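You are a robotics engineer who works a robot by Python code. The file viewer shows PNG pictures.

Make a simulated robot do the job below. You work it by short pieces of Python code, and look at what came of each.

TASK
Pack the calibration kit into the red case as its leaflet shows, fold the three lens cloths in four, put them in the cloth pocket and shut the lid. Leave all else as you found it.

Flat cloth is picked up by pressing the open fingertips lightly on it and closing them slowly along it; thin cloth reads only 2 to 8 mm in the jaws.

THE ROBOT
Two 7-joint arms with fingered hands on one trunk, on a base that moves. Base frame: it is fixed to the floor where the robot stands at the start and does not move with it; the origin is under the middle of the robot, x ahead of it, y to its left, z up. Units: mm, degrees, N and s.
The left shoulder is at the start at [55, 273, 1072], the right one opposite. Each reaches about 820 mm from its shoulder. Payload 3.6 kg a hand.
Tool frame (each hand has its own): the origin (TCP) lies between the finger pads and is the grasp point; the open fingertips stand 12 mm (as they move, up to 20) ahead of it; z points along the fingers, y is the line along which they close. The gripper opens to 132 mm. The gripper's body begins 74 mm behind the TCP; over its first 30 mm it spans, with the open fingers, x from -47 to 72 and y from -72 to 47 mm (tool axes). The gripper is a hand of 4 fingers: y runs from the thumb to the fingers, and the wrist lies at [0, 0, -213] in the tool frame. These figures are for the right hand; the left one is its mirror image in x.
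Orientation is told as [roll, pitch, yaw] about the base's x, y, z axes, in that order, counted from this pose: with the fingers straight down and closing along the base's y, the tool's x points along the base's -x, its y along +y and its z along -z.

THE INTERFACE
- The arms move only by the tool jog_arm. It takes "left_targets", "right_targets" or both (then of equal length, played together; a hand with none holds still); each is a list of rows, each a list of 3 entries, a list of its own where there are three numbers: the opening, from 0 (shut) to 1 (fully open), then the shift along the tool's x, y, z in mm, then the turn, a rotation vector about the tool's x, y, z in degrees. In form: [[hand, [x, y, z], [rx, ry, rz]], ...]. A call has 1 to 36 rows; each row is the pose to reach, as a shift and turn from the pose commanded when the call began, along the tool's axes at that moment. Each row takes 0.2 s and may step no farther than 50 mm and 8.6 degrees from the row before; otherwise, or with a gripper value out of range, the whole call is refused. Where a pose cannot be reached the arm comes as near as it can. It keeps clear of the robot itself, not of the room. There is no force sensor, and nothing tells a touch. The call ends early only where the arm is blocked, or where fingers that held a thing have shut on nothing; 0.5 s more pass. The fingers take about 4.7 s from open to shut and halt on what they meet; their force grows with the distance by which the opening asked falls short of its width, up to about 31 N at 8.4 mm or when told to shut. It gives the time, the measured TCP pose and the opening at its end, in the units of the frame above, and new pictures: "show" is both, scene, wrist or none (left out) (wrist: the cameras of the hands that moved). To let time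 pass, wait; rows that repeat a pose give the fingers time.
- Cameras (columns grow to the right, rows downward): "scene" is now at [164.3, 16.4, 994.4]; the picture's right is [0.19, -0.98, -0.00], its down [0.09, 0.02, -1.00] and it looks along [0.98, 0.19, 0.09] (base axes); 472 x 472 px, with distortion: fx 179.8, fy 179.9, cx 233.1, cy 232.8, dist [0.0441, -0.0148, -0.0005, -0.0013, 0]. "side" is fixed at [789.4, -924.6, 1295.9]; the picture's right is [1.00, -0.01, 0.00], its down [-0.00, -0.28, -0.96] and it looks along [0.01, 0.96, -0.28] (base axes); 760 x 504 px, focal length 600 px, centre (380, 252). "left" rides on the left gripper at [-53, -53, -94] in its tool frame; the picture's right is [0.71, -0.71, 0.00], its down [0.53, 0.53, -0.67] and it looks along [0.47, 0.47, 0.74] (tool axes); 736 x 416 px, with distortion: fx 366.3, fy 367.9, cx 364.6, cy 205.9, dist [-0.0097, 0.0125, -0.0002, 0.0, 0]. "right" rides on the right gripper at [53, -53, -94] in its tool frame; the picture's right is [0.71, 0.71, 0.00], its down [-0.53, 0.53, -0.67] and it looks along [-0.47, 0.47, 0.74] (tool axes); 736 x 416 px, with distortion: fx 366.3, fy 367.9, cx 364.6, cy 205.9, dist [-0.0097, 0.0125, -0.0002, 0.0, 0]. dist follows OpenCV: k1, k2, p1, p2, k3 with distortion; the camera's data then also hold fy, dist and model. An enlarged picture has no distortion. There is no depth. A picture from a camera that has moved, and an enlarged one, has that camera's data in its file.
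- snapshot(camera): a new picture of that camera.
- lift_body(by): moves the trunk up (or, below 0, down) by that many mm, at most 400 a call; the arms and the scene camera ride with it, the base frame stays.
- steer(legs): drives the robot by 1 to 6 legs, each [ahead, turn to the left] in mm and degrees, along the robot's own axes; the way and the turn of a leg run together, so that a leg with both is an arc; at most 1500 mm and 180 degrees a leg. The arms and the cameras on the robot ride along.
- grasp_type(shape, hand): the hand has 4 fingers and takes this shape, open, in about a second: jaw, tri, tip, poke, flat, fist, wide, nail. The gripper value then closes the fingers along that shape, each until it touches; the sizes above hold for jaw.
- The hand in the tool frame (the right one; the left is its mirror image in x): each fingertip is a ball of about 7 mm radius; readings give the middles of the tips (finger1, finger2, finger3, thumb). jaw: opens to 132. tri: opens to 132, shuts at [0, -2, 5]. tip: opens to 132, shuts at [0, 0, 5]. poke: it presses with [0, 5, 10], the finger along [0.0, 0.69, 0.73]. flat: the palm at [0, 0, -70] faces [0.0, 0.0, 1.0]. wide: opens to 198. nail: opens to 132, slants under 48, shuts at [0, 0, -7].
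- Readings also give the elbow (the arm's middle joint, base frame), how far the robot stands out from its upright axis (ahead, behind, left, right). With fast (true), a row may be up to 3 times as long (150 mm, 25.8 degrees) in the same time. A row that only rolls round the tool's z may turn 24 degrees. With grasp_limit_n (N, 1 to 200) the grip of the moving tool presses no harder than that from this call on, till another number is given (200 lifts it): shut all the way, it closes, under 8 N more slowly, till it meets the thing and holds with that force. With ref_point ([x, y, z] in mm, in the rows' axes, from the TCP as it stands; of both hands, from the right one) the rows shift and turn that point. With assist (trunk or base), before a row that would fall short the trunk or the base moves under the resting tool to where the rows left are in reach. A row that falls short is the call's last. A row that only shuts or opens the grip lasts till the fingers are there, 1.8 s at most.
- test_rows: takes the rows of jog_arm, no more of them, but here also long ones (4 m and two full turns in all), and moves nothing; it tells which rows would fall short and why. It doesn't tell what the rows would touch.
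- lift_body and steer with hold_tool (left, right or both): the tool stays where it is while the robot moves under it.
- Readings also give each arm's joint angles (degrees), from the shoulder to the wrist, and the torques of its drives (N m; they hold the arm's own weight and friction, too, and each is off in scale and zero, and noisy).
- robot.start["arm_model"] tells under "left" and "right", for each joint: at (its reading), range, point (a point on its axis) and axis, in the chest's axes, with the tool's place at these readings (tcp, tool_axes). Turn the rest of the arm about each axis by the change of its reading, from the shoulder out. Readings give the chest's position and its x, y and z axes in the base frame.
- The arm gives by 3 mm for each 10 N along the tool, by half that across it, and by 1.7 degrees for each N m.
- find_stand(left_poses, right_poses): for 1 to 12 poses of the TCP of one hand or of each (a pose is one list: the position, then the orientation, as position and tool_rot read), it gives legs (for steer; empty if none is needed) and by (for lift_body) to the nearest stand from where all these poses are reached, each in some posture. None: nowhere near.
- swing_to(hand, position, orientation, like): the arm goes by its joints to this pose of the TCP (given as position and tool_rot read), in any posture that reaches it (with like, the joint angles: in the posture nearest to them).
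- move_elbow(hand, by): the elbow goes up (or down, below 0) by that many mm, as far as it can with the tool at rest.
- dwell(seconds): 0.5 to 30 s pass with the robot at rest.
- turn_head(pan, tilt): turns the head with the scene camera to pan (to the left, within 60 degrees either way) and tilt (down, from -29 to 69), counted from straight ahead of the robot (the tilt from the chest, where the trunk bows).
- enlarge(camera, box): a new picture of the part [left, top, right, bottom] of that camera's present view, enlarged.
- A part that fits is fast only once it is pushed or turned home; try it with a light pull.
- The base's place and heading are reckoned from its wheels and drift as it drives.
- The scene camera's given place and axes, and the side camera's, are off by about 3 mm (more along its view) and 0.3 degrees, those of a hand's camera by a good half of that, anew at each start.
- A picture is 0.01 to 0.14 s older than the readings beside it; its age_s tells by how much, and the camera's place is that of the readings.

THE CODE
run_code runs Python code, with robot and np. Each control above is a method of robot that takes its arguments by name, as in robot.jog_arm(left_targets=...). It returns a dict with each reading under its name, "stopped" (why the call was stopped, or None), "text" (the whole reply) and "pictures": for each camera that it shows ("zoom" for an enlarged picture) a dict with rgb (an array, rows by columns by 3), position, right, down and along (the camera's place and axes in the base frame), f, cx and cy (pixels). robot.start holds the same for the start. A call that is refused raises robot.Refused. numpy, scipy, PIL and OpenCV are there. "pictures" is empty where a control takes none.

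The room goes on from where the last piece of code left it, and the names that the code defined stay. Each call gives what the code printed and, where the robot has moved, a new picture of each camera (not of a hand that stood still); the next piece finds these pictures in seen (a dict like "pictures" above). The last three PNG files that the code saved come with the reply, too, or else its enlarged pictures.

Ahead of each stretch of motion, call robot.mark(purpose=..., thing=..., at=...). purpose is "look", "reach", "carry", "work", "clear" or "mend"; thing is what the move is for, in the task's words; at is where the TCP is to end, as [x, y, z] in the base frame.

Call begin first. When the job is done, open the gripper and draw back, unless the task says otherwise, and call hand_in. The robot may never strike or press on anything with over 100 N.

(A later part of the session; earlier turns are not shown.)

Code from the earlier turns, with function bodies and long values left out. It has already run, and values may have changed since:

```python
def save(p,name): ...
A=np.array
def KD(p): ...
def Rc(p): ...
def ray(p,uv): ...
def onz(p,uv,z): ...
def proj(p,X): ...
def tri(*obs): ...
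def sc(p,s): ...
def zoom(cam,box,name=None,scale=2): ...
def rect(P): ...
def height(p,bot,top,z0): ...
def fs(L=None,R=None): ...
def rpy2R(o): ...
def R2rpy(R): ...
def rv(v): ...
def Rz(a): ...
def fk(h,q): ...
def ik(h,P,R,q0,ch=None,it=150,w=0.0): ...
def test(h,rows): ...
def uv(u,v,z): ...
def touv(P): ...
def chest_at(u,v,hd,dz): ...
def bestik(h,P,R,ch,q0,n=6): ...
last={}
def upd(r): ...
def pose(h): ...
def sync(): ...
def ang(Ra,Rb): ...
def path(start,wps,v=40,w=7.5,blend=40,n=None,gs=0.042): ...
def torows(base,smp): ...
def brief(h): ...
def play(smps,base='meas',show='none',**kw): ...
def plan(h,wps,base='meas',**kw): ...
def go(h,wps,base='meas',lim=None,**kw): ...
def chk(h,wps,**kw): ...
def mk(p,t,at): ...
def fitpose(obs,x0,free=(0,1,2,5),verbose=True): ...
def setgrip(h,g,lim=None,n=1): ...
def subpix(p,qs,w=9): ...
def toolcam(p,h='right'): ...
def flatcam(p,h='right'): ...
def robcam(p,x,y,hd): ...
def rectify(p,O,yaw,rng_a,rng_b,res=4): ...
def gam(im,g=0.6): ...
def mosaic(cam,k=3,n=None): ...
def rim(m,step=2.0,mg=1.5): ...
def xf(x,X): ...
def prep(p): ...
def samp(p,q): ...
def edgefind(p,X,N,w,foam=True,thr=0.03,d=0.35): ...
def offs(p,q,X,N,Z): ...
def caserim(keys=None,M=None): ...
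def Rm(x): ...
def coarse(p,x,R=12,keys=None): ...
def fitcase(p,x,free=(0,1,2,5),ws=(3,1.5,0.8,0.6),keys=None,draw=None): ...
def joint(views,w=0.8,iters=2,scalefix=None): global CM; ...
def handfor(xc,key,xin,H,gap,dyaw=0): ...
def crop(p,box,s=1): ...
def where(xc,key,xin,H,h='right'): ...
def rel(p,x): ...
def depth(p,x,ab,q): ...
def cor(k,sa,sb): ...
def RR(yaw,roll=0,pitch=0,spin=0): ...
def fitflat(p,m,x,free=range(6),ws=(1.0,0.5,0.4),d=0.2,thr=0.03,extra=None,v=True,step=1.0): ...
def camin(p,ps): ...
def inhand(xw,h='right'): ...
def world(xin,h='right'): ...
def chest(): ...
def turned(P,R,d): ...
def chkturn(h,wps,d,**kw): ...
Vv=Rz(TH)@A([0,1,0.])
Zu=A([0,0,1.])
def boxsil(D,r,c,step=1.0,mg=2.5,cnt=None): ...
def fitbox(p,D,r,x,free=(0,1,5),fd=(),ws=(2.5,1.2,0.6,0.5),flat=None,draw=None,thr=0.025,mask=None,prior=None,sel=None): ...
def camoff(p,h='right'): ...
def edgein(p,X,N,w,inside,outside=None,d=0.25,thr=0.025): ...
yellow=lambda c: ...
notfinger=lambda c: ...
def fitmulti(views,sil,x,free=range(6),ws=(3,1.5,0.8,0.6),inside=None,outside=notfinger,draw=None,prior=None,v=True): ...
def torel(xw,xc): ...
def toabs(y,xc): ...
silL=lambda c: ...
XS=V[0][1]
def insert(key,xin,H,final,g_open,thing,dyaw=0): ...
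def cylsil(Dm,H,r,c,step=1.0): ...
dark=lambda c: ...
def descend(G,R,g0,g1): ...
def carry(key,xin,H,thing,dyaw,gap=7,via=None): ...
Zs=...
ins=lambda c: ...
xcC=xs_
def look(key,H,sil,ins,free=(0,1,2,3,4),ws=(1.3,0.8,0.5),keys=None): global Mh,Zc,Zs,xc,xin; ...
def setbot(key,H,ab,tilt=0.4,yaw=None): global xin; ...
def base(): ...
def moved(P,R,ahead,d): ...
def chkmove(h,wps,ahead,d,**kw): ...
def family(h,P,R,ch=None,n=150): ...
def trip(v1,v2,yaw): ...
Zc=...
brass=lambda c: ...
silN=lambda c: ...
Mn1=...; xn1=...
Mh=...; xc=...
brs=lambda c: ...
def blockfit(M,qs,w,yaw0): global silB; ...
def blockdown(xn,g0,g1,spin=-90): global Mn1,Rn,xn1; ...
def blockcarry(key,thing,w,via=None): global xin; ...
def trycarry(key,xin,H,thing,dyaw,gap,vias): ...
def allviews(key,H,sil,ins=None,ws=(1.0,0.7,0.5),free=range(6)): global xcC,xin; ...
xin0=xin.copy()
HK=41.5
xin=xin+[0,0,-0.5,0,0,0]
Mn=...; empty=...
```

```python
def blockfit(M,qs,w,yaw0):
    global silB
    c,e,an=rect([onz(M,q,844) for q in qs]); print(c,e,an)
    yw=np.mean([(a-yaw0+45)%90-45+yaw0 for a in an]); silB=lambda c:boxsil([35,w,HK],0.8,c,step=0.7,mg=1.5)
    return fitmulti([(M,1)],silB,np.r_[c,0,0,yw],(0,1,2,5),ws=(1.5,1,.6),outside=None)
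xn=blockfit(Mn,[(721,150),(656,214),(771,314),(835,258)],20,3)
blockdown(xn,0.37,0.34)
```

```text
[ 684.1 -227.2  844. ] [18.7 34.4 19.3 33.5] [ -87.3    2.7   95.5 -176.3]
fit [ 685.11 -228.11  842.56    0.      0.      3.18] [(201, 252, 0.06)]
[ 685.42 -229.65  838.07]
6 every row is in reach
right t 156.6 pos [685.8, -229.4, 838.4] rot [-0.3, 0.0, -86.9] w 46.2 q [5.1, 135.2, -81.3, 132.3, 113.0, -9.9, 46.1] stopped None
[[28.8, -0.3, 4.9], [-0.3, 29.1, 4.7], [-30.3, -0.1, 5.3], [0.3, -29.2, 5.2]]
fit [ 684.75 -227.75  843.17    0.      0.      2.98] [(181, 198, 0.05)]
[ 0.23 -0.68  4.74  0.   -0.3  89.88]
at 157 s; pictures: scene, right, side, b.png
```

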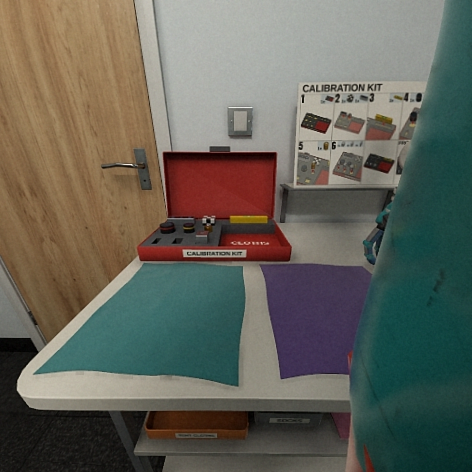

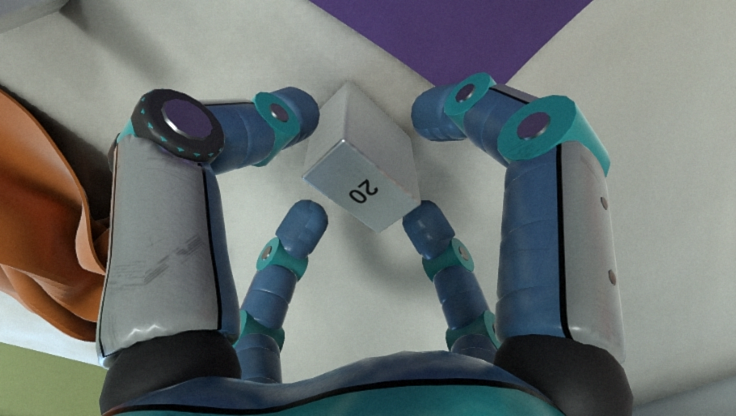

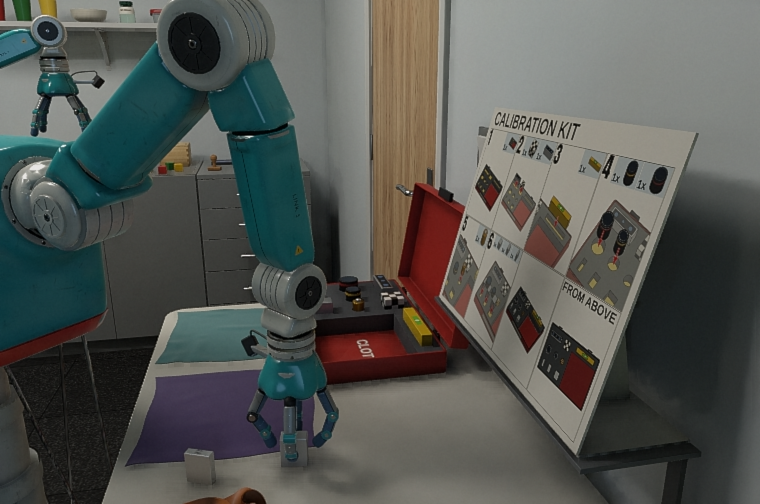

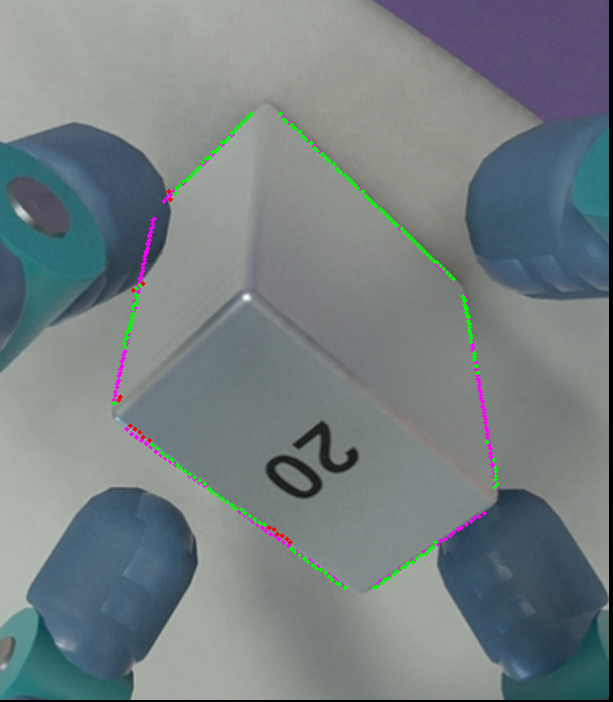

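```python
def trycarry(key,xin,H,thing,dyaw,gap,vias):
    P0,R0_=pose('right'); P,R=handfor(xc,key,xin,H,gap,dyaw)
    for lift,via in vias:
        wps=[(P0+lift,None,None)]+via+[(P+[0,0,36]-4*Vv,R,None),(P+[0,0,10],R,None)]
        s=plan('right',wps,v=38,blend=45); s+=path(s[-1],[(P,R,None)],n=2,blend=0)
        t=robot.test_rows(right_targets=torows(pose('right'),s+[(P-[0,0,gap+19],R,0)]))['text'].split('\n')[0]; print(t[:150])
        if 'every row' in t:
            mk('carry',thing,P-[0,0,gap+18.5]); play({'right':s}); print(last['right_fingertips']); return not last['stopped']
    return False
setgrip('right',0,20)
xin=inhand(np.r_[xn1[:3],0,0,(xn[5]+xn1[5])/2]); xin[:2]=inhand(np.r_[pose('right')[0]+camoff(Mn1),0,0,0])[:2]
VIAS=[(A([10,0,45]),[(uv(u,-290,905),None,None),(uv(u,-120,915),None,None)]) for u in (720,760,690,790)]
if trycarry('b20',xin,HK,'gauge block 20',0,5,VIAS):
    look('b20',HK,silB,None,free=(0,1,2,5),ws=(2,1.2,0.8,0.5),keys=empty)
    allviews('b20',HK,silB,ws=(1.5,1,.7,.5))
```

```text
right t 158.6 pos [685.1, -230.0, 837.6] rot [-0.3, 0.0, -87.0] w 27.4 q [4.8, 135.2, -81.3, 132.3, 112.8, -9.6, 46.2] stopped None
[[12.9, -0.1, 5.6], [-0.2, 22.5, 4.7], [-14.2, 1.4, 3.9], [-0.5, -20.6, 4.8]]
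every row is in reach
right t 163.1 pos [666.7, 272.4, 882.3] rot [0.1, 0.1, -77.9] w 27.2 q [56.5, 52.4, -42.5, 84.2, 72.1, -99.3, 88.2] stopped None
[[12.2, -0.2, 5.3], [-0.2, 22.5, 4.7], [-14.2, 1.4, 3.9], [0.6, -21.7, 3.6]]
case [822.17 239.32 841.34   0.1   -0.2   12.01] n 131 of 134 rms 0.142
fit [667.34 272.67 887.03   0.1   -0.4   12.17] [(136, 161, 0.04)]
bottom [-0.62 -2.25  4.58] top [-0.77 -2.25 46.08] rot [-0.   -0.2   0.15]
case [822.5  235.48 841.47   0.1   -0.2   12.09] n 37 of 48 rms 0.126
fit [-144.96   66.31   47.68   -1.32   -1.09    0.14] [(69, 138, 0.3), (163, 165, 0.1), (107, 214, 0.29)]
bottom [-0.6  -1.83  6.2 ] top [-1.39 -0.88 47.68] rot [-1.32 -1.09  0.14]
at 163 s; pictures: scene, right, side, c.png, b.png, a.png
```

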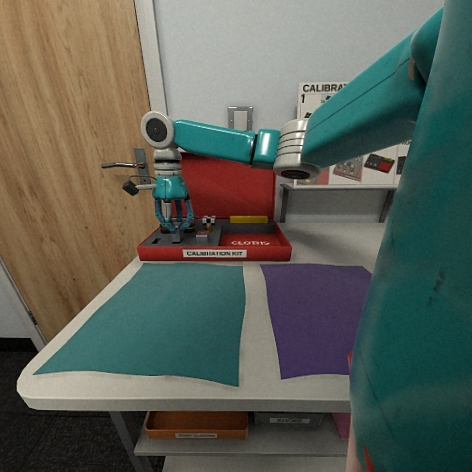

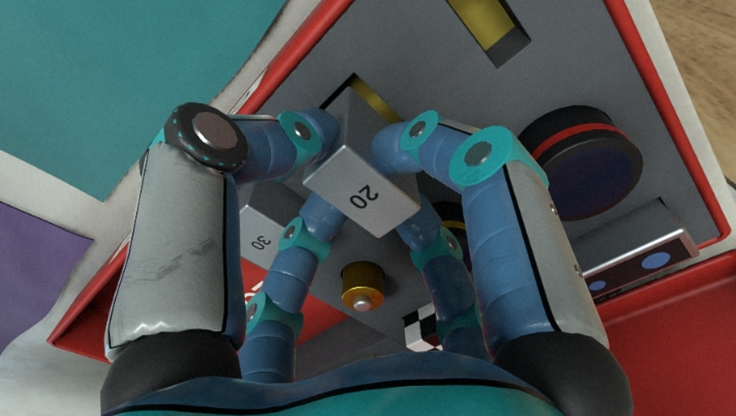

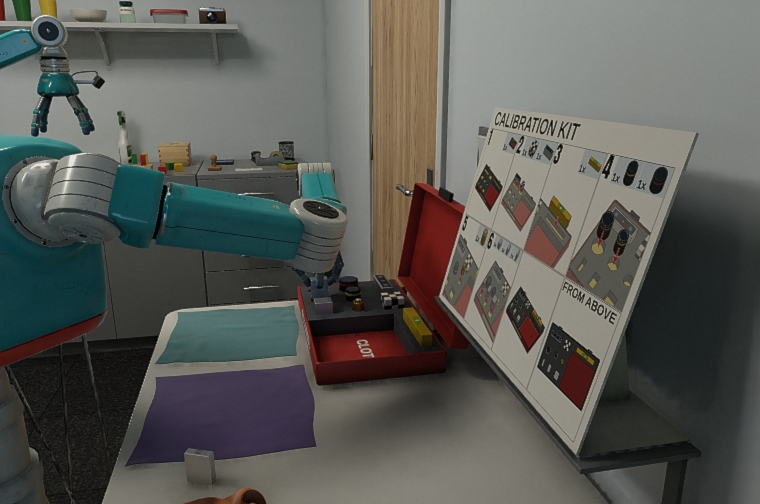

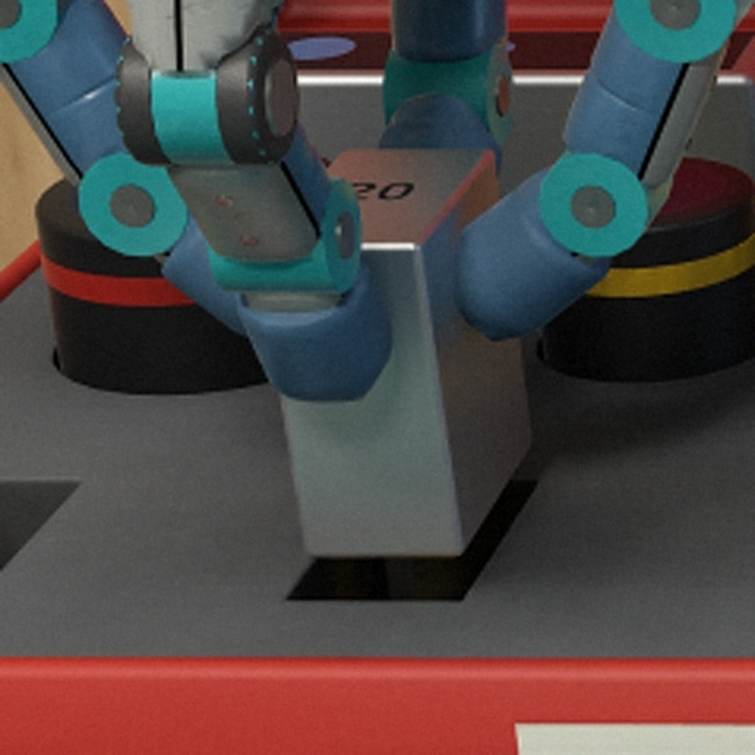

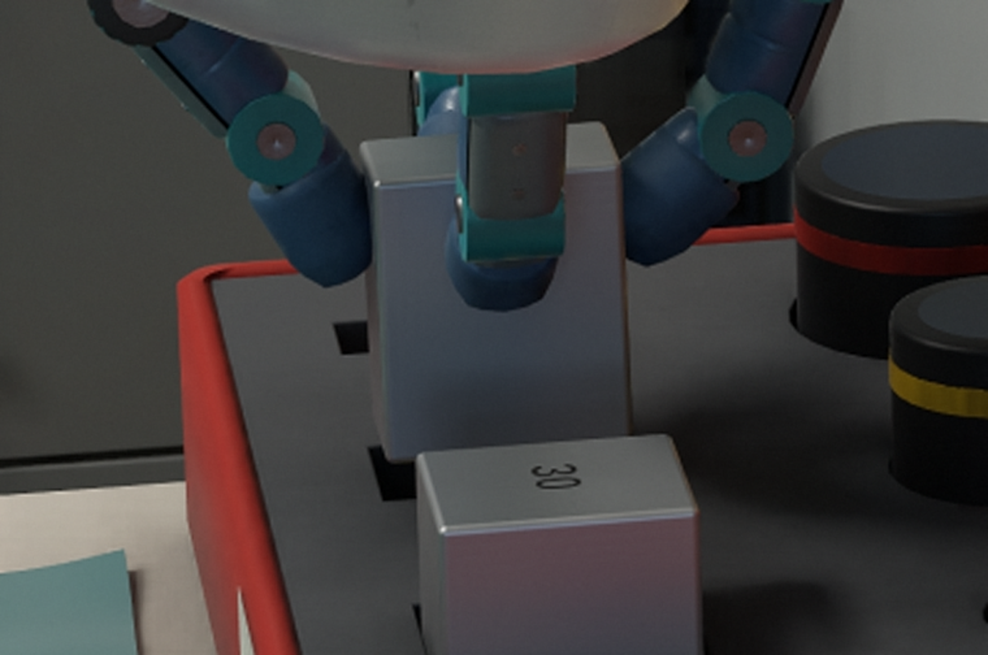

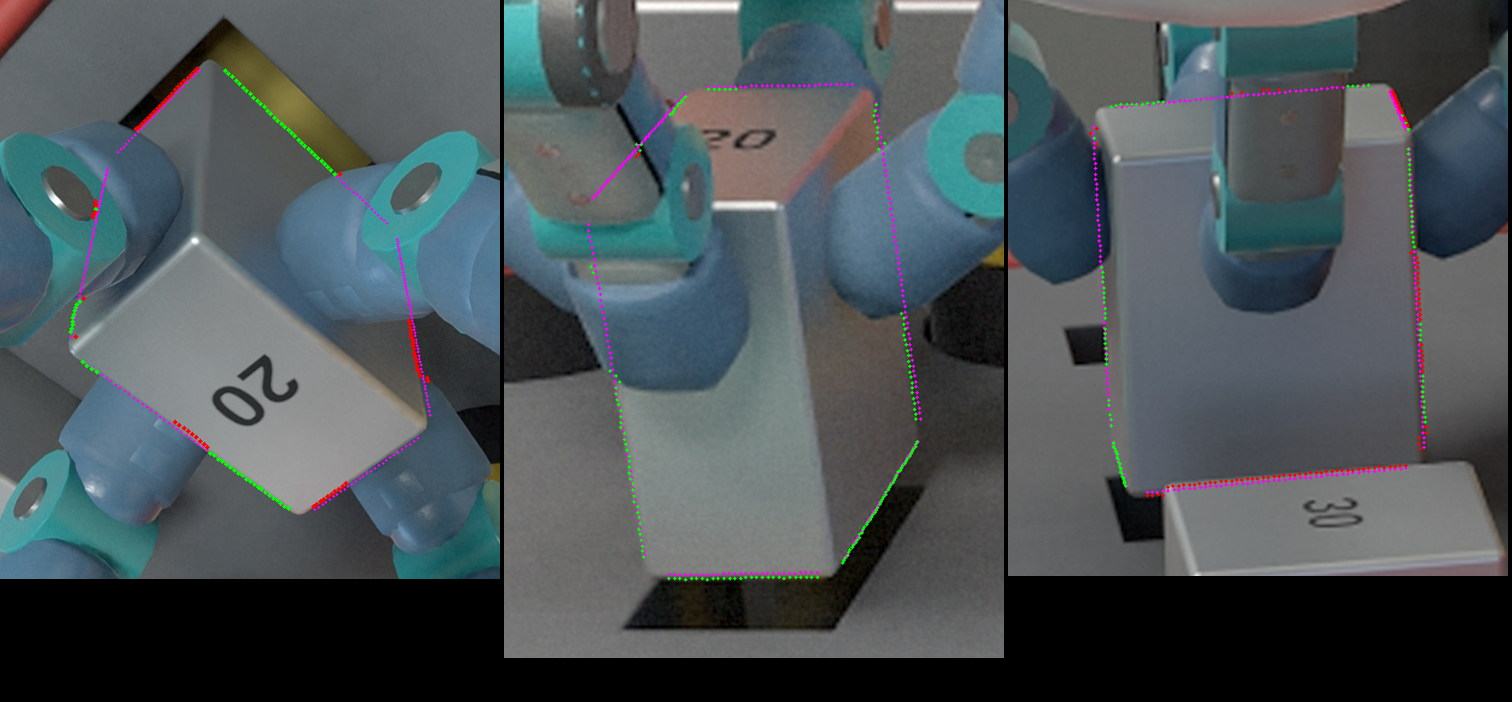

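```python
xin=xin+[0,0,-0.5,0,0,0]; setbot('b20',HK,[-0.5,-1.9],0.3,yaw=0.15)
if insert('b20',xin,HK,-18.2,0.32,'gauge block 20'):
    empty=['b12','cloth']
    P,R=pose('right')
    r=go('right',[(P+42*Zu,None,0.33),(uv(640,10,915),RR(-70),0.38)],v=36,blend=40)
    G=A([571,-272,838.])
    for d in(-22,-30,-38):
        print(d,end=' ');chkmove('right',[(G+[20,40,65],RR(-101),None),(G+[0,0,50],RR(-101),None),(G,RR(-101),None)],0,d)
```

```text
bottom [-0.5 -1.9  5.7] top [-0.74 -1.61 47.2 ] rot [-0.39 -0.33  0.15]
right t 164.6 pos [666.9, 274.5, 871.9] rot [0.1, 0.2, -77.9] w 27.2 q [55.9, 51.7, -42.9, 83.4, 71.3, -98.2, 87.7] stopped None
bottom [ 0.1   0.16 -4.7 ] top [-0.14  0.37 36.79] rot [-0.29 -0.33  0.15]
right t 165.9 pos [667.2, 274.0, 857.8] rot [-0.5, 0.6, -77.9] w 27.2 q [54.5, 51.2, -43.0, 82.7, 70.7, -96.4, 86.9] stopped None
bottom [ -0.14  -0.17 -18.81] top [ 0.06 -0.25 22.69] rot [0.11 0.27 0.15]
right t 167.0 pos [667.5, 274.0, 857.9] rot [-0.5, 0.6, -77.9] w 43.7 q [54.5, 51.2, -43.0, 82.6, 70.8, -96.4, 86.8] stopped None
[[27.5, 0.1, 4.6], [-0.3, 27.7, 5.2], [-27.1, -0.6, 5.0], [0.4, -28.0, 4.5]]
right t 169.2 pos [623.9, 139.8, 915.0] rot [-0.2, 0.1, -70.5] w 50.4 q [41.6, 71.7, -32.4, 119.6, 83.5, -100.2, 96.4] stopped None
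-22 10 every row is in reach
-30 8 every row is in reach
-38 7 every row is in reach
at 169 s; pictures: scene, right, side
```

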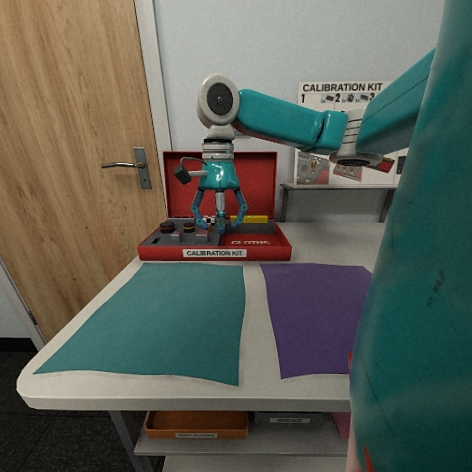

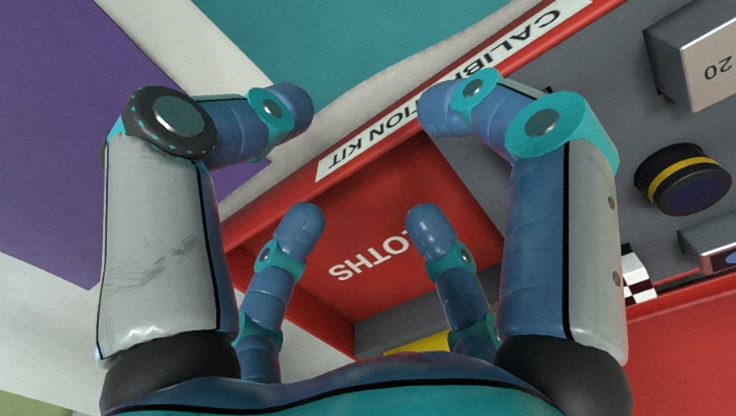

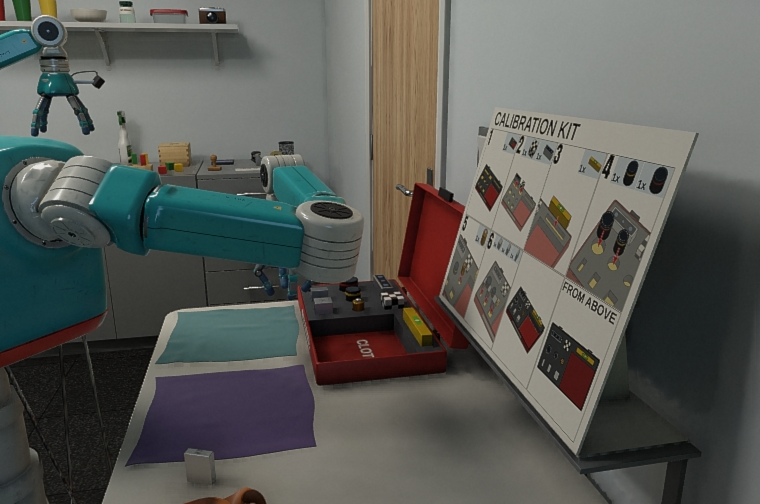

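```python
mk('reach','gauge block 12',[571,-272,838])
r=upd(robot.steer(legs=[[0,-32]])); sync(); print(r['stopped'],last['robot x, y, heading']); brief('right')
Gn=A([571,-270,888]); Rn=RR(-101)
wps=[(Gn+[12,25,12],Rn,0.38),(Gn,Rn,0.38)]
if chk('right',wps+[(Gn-[0,0,52],None,None)],v=32,blend=40):
    r=go('right',wps,v=32,blend=40)
    Mn=mosaic('right',2); save(Mn,'a.png')
```

```text
None [132.4, -38.4, 32.3]
right t 171.5 pos [646.0, -126.7, 915.5] rot [-0.3, 0.1, -103.0] w 50.4 q [41.6, 71.8, -32.4, 119.6, 83.6, -100.2, 96.3] stopped None
9 every row is in reach
right t 173.6 pos [570.4, -270.6, 887.7] rot [0.1, 0.0, -101.2] w 50.4 q [-1.2, 122.6, -23.2, 139.0, 94.8, -48.9, 84.3] stopped None
at 174 s; pictures: scene, right, left, side, a.png
```

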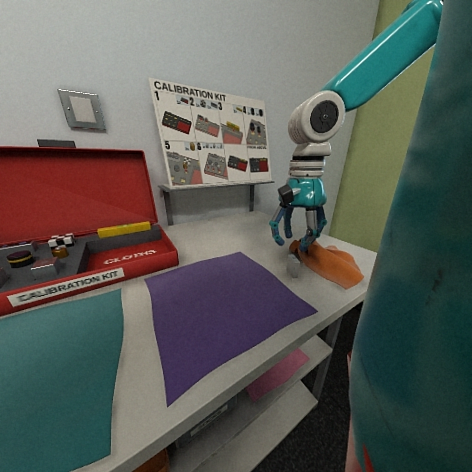

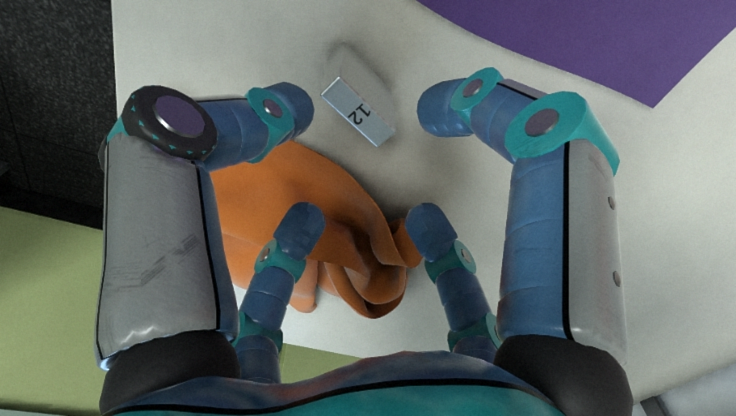

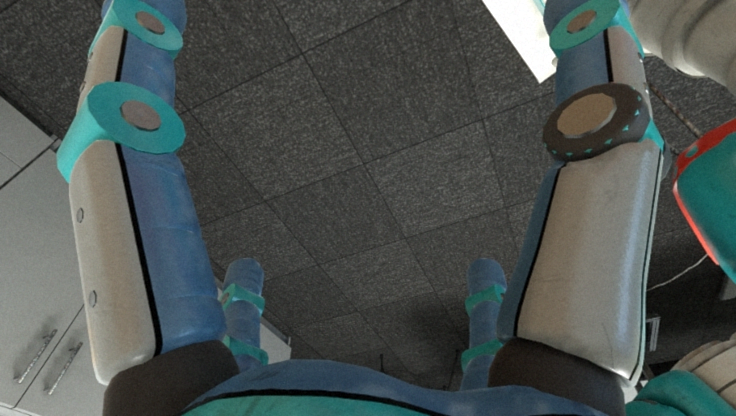

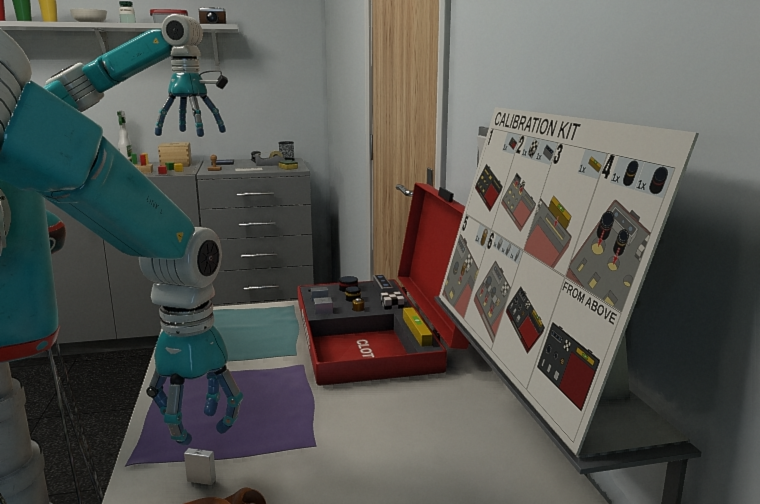

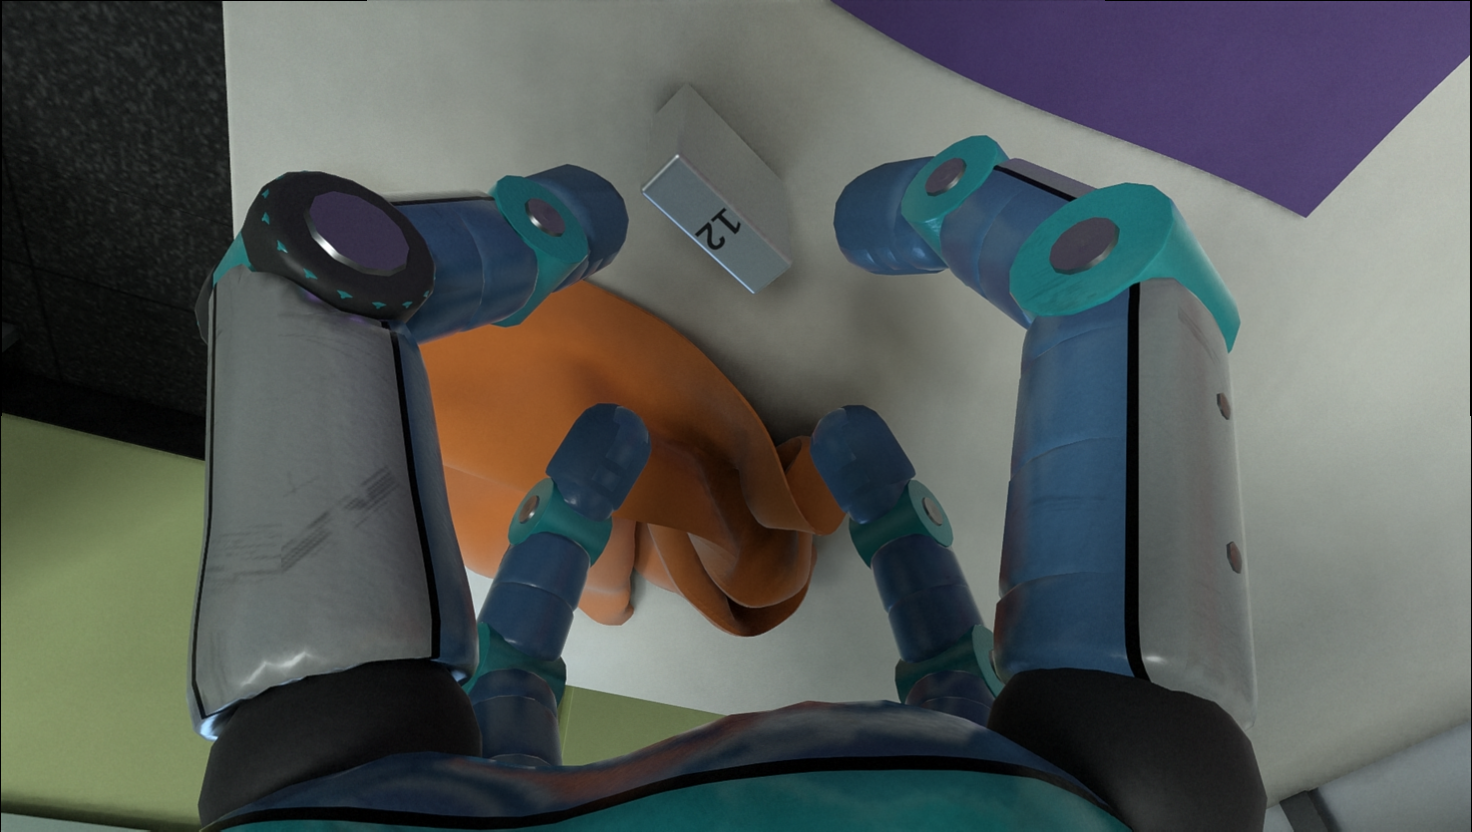

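```python
xn=blockfit(Mn,[(679,153),(641,189),(755,295),(793,264)],12,-11)
blockdown(xn,0.37,0.34)
```

```text
[ 567.4 -268.5  844. ] [10.8 34.1 11.2 33.8] [-103.5  -13.1   78.2  167.5]
fit [ 568.1  -269.98  841.71    0.      0.    -12.31] [(143, 165, 0.01)]
[ 568.54 -271.76  836.81]
6 every row is in reach
right t 175.1 pos [569.1, -271.6, 837.3] rot [0.0, 0.0, -102.1] w 44.8 q [-5.5, 105.7, -21.1, 136.6, 80.0, -59.0, 90.0] stopped None
[[28.9, 0.4, 5.3], [-0.2, 29.5, 4.4], [-29.1, 0.6, 4.3], [0.5, -29.8, 4.8]]
fit [ 567.8  -270.13  841.98    0.      0.    -12.46] [(196, 208, 0.04)]
[ 0.54 -1.12  4.68  0.    0.   89.64]
at 175 s; pictures: scene, right, side, b.png
```

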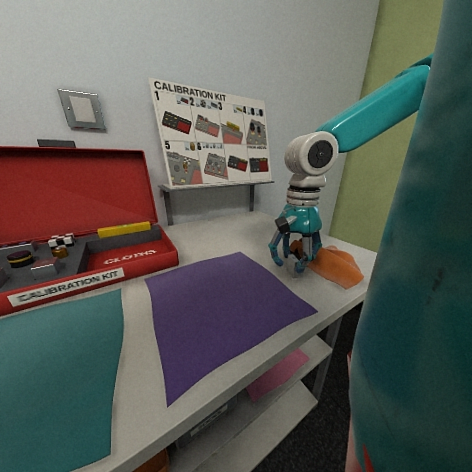

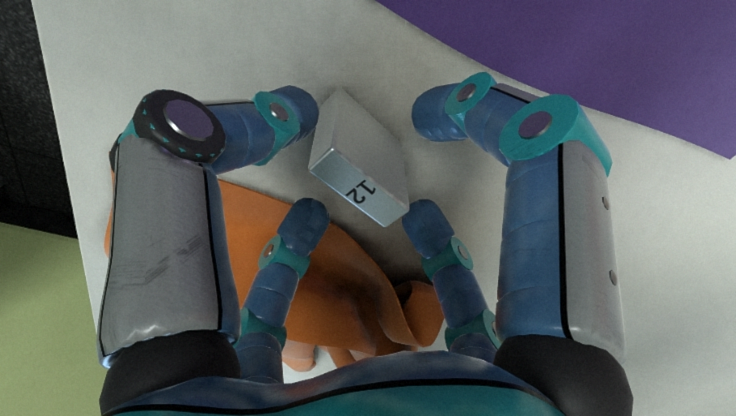

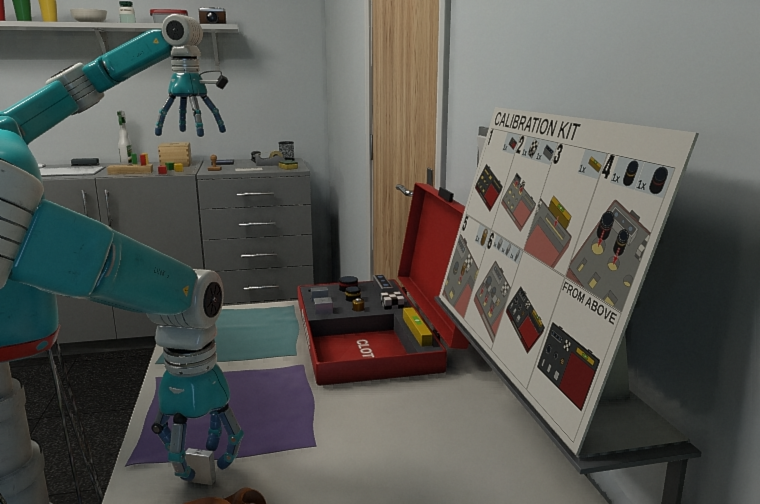

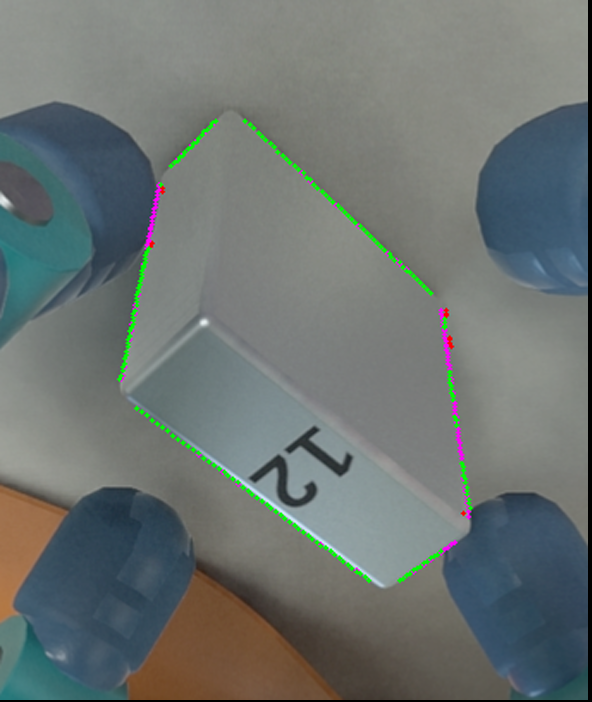

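```python
setgrip('right',0,18)
xin=inhand(np.r_[xn1[:3],0,0,(xn[5]+xn1[5])/2]); xin[:2]=inhand(np.r_[pose('right')[0]+camoff(Mn1),0,0,0])[:2]+[0.8,0]
mk('carry','gauge block 12',[655,330,858])
P,R=pose('right')
wps=[(P+[0,0,50],None,None),([690,-130,915],RR(-108),None),([752,-5,918],RR(-110),None)]
if chk('right',wps,v=38,blend=50):
    r=go('right',wps,v=38,blend=50)
    r=upd(robot.steer(legs=[[0,32]])); sync(); print(r['stopped'],last['robot x, y, heading']); brief('right')
    Mh=mosaic('right',2); xc=fitcase(Mh,coarse(Mh,xc,10,keys=empty),keys=empty,draw='a.png')
```

```text
right t 177.4 pos [569.1, -271.4, 836.8] rot [0.0, 0.0, -102.1] w 22.4 q [-5.4, 105.5, -21.1, 136.6, 79.8, -59.3, 90.1] stopped None
[[9.4, -0.6, 4.9], [0.0, 22.7, 3.8], [-10.7, 0.8, 6.5], [-0.1, -20.8, 5.0]]
12 every row is in reach
right t 180.4 pos [752.2, -4.8, 918.3] rot [0.1, -0.1, -110.0] w 23.5 q [64.1, 49.8, -45.2, 80.5, 74.7, -101.9, 89.7] stopped None
None [157.7, -46.5, 64.9]
right t 182.8 pos [661.8, 312.3, 918.3] rot [0.1, 0.0, -77.5] w 23.5 q [64.0, 49.7, -45.2, 80.7, 74.6, -101.9, 89.9] stopped None
case [815.5  236.31 840.57   0.1   -0.2   11.71] n 118 of 130 rms 0.18
at 183 s; pictures: scene, right, left, side, a.png
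```

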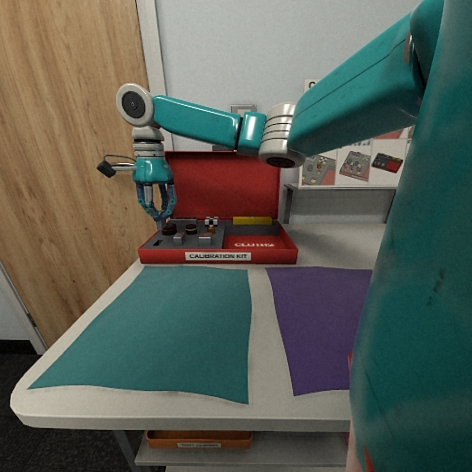

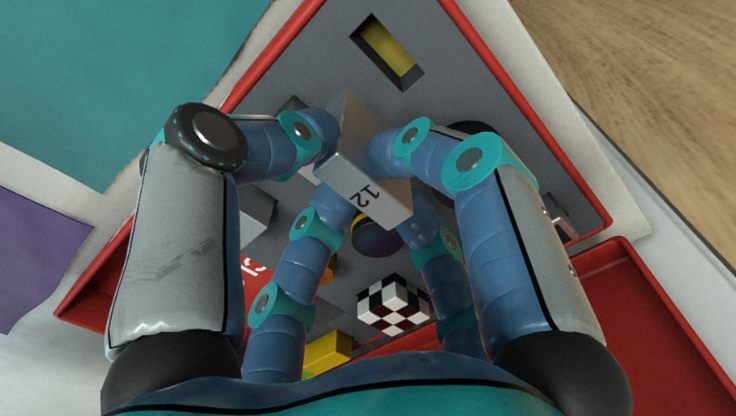

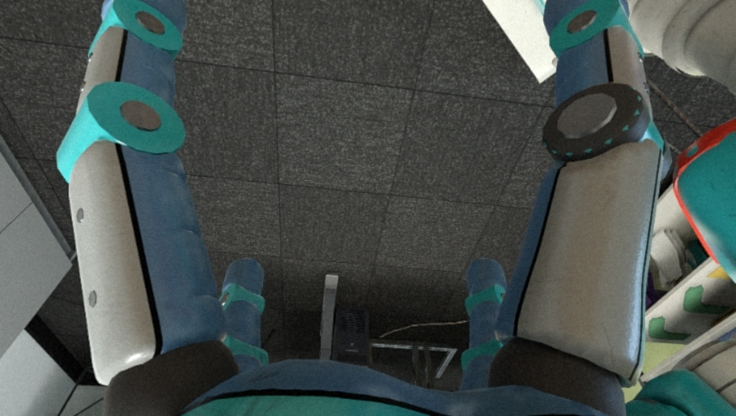

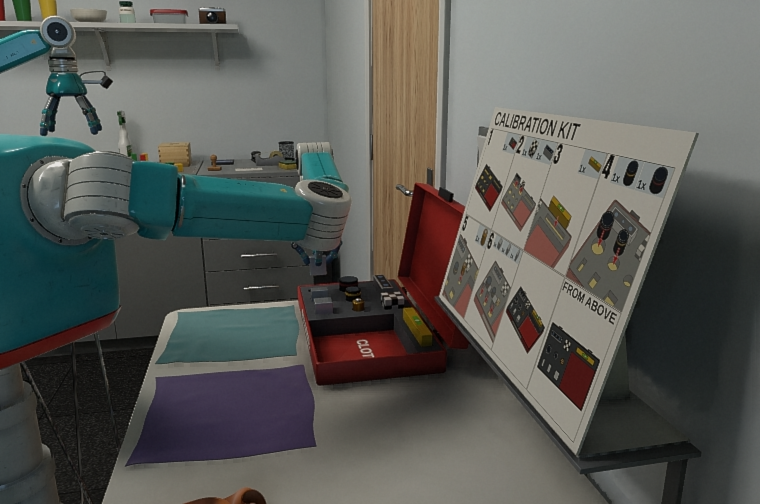

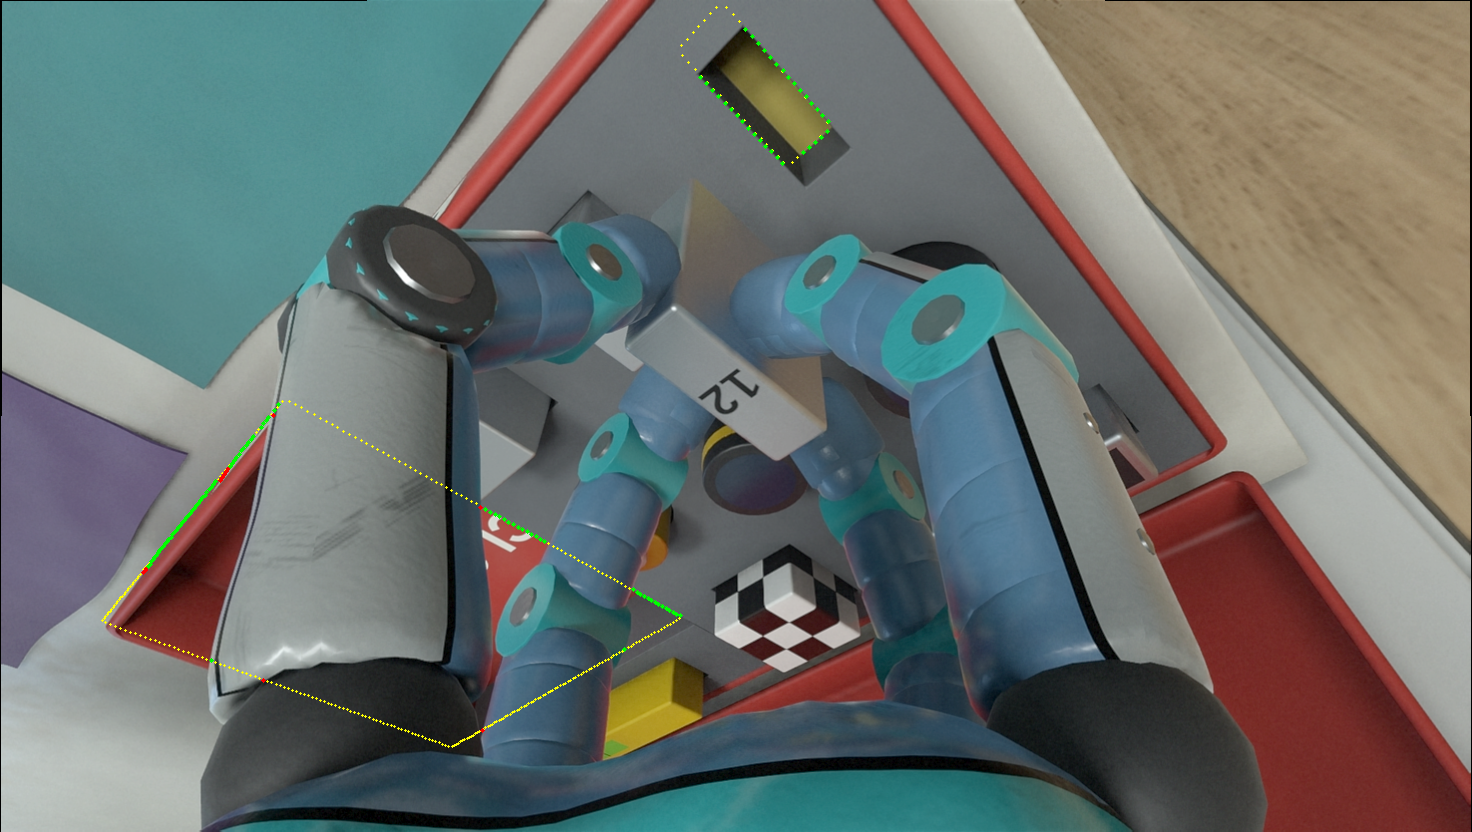

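```python
xc=fitpose([(Mh,[(*cor('b12',-1,1),0),(*cor('b12',1,1),0),(*cor('b12',1,-1),0),(*cor('b12',-1,-1),0),(*cor('cloth',1,1),0)],[(744,27),(850,146),(806,186),(698,74),(688,622)])],xc)
xc=fitcase(Mh,xc,keys=empty,ws=(1,0.7,0.5))
xw=fitmulti([(Mh,1)],silB,world(xin),(0,1,2,5),ws=(1.5,1,.6),draw='a.png'); xin=inhand(xw); print(xin)
P,R=handfor(xc,'b12',xin,HK,5); print(P,R2rpy(R))
if np.linalg.norm(P[:2]-[656,330])<6:
    r=go('right',[(P+[0,-1,22],R,None),(P,R,None)],v=14,blend=16)
    xcC=xcC+np.r_[xc[:2]-[822,239],0,0,0,0]
    look('b12',HK,silB,None,free=(0,1,2,5),ws=(1.2,0.8,0.5),keys=empty)
```

```text
fit [821.28 235.97 840.18   0.1   -0.2   11.15] rms px 1.12
case [822.1  237.91 840.73   0.1   -0.2   11.79] n 94 of 98 rms 0.193
fit [662.34 313.9  922.34   0.    -0.1    8.14] [(74, 115, 0.17)]
[-1.45  0.88  4.04 -0.01 -0.   85.64]
[655.4  328.54 882.9 ] [  0.21   0.09 -73.85]
right t 185.0 pos [655.2, 328.6, 883.8] rot [0.0, 0.1, -74.0] w 23.5 q [63.1, 45.9, -47.3, 76.2, 71.9, -98.2, 85.2] stopped None
case [821.85 237.65 840.97   0.1   -0.2   11.77] n 43 of 43 rms 0.167
fit [655.07 330.42 888.7    0.09   0.01  12.23] [(97, 140, 0.14)]
bottom [-0.6   0.56  6.51] top [-0.44  0.56 48.01] rot [-0.01  0.21  0.46]
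at 185 s; pictures: scene, right, side, a.png, c.png, b.png
```

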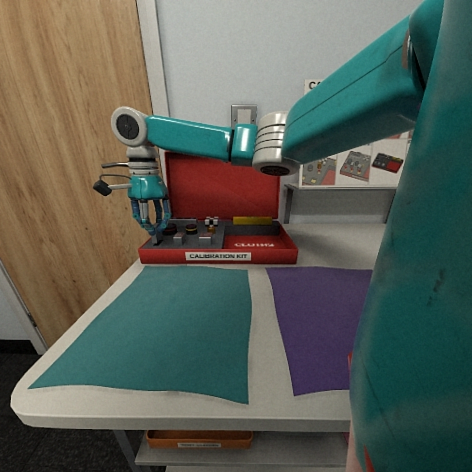

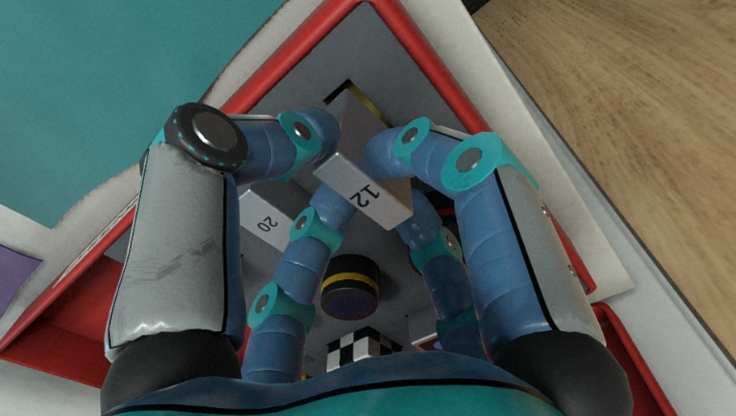

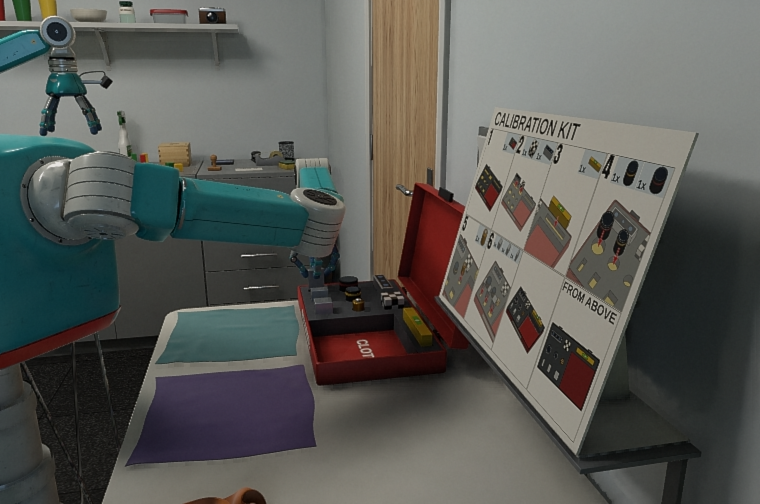

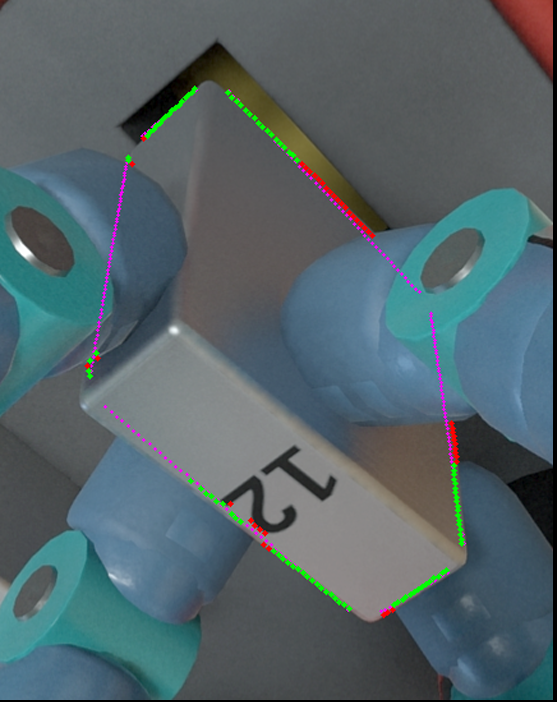

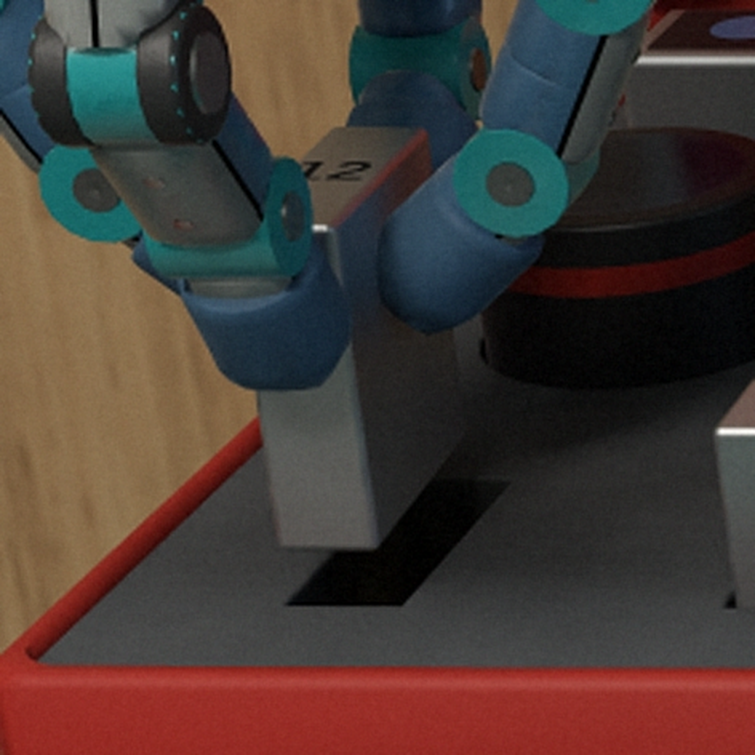

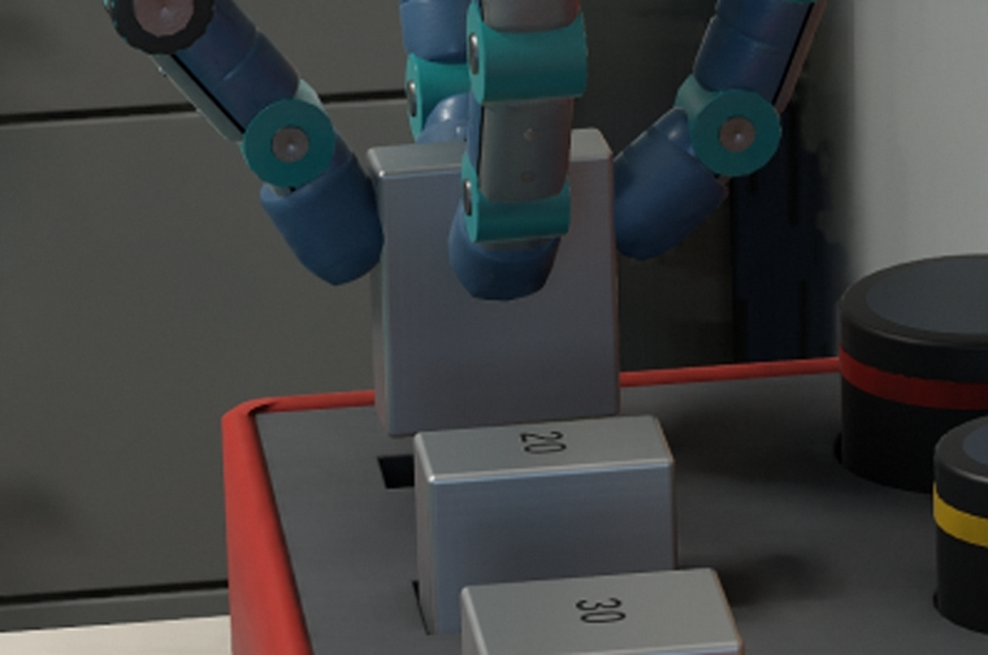

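```python
xcC=fitpose([(Zc,[(*cor('b12',-1,1),0),(*cor('b12',-1,-1),0),(*cor('b12',1,-1),0),(*cor('b20',-1,1),0)],[(285,605),(403,605),(511,481),(724,608)])],xcC,(0,1))
a_,b_=17.3,5.8; t_,u_=-0.2,-HK+0.2
oS=(rel(Zs,XS),[(-a_,-b_,t_),(-a_,b_,t_),(a_,-b_,t_),(a_,b_,t_),(-a_,-b_,u_),(a_,-b_,u_),(-a_,b_,u_)],[(381,177),(367,148),(614,158),(602,127),(389,438),(622,415),(375,407)])
oC=(rel(Zc,xcC),[(-a_,b_,u_),(-a_,-b_,u_),(a_,b_,t_),(a_,-b_,t_),(-a_,-b_,t_)],[(279,548),(379,549),(340,127),(429,128),(331,230)])
oH=(rel(Mh,xc),[(-a_,b_,t_),(-a_,-b_,t_),(a_,-b_,t_),(a_,b_,t_),(-a_,b_,u_)],1.5*A([(673,305),(623,345),(780,462),(828,427),(694,176)]))
y0=torel(world(xin),xc)
for obs in ([oS,oC],[oH],[oS,oC,oH]):
    y=fitpose(obs,y0,range(6)); where(xc,'b12',inhand(toabs(y,xc)),HK)
y2=fitmulti([(rel(Mh,xc),1),(rel(Zc,xcC),0.6),(rel(Zs,XS),1)],silB,y,range(6),ws=(0.6,0.5),draw='a.png'); where(xc,'b12',inhand(toabs(y2,xc)),HK)
```

```text
fit [822.57 234.7  841.47   0.1   -0.2   12.09] rms px 1.66
fit [-144.48  124.74   48.76    1.75   -0.2     2.92] rms px 1.88
bottom [-0.65  1.65  7.28] top [-0.73  0.38 48.76] rot [ 1.75 -0.2   2.92]
fit [-144.25  124.45   48.16    2.4    -0.67    4.89] rms px 1.9
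bottom [-0.17  1.86  6.7 ] top [-0.5   0.08 48.16] rot [ 2.4  -0.67  4.89]
fit [-144.47  124.71   48.74    2.02   -0.12    3.75] rms px 2.23
bottom [-0.74  1.81  7.27] top [-0.72  0.35 48.74] rot [ 2.02 -0.12  3.75]
fit [-144.46  124.76   48.93    1.61    0.16    3.56] [(96, 129, 0.08), (144, 144, 0.07), (156, 175, 0.08)]
bottom [-0.9   1.55  7.45] top [-0.71  0.39 48.93] rot [1.61 0.16 3.56]
at 185 s; pictures: a.png
```

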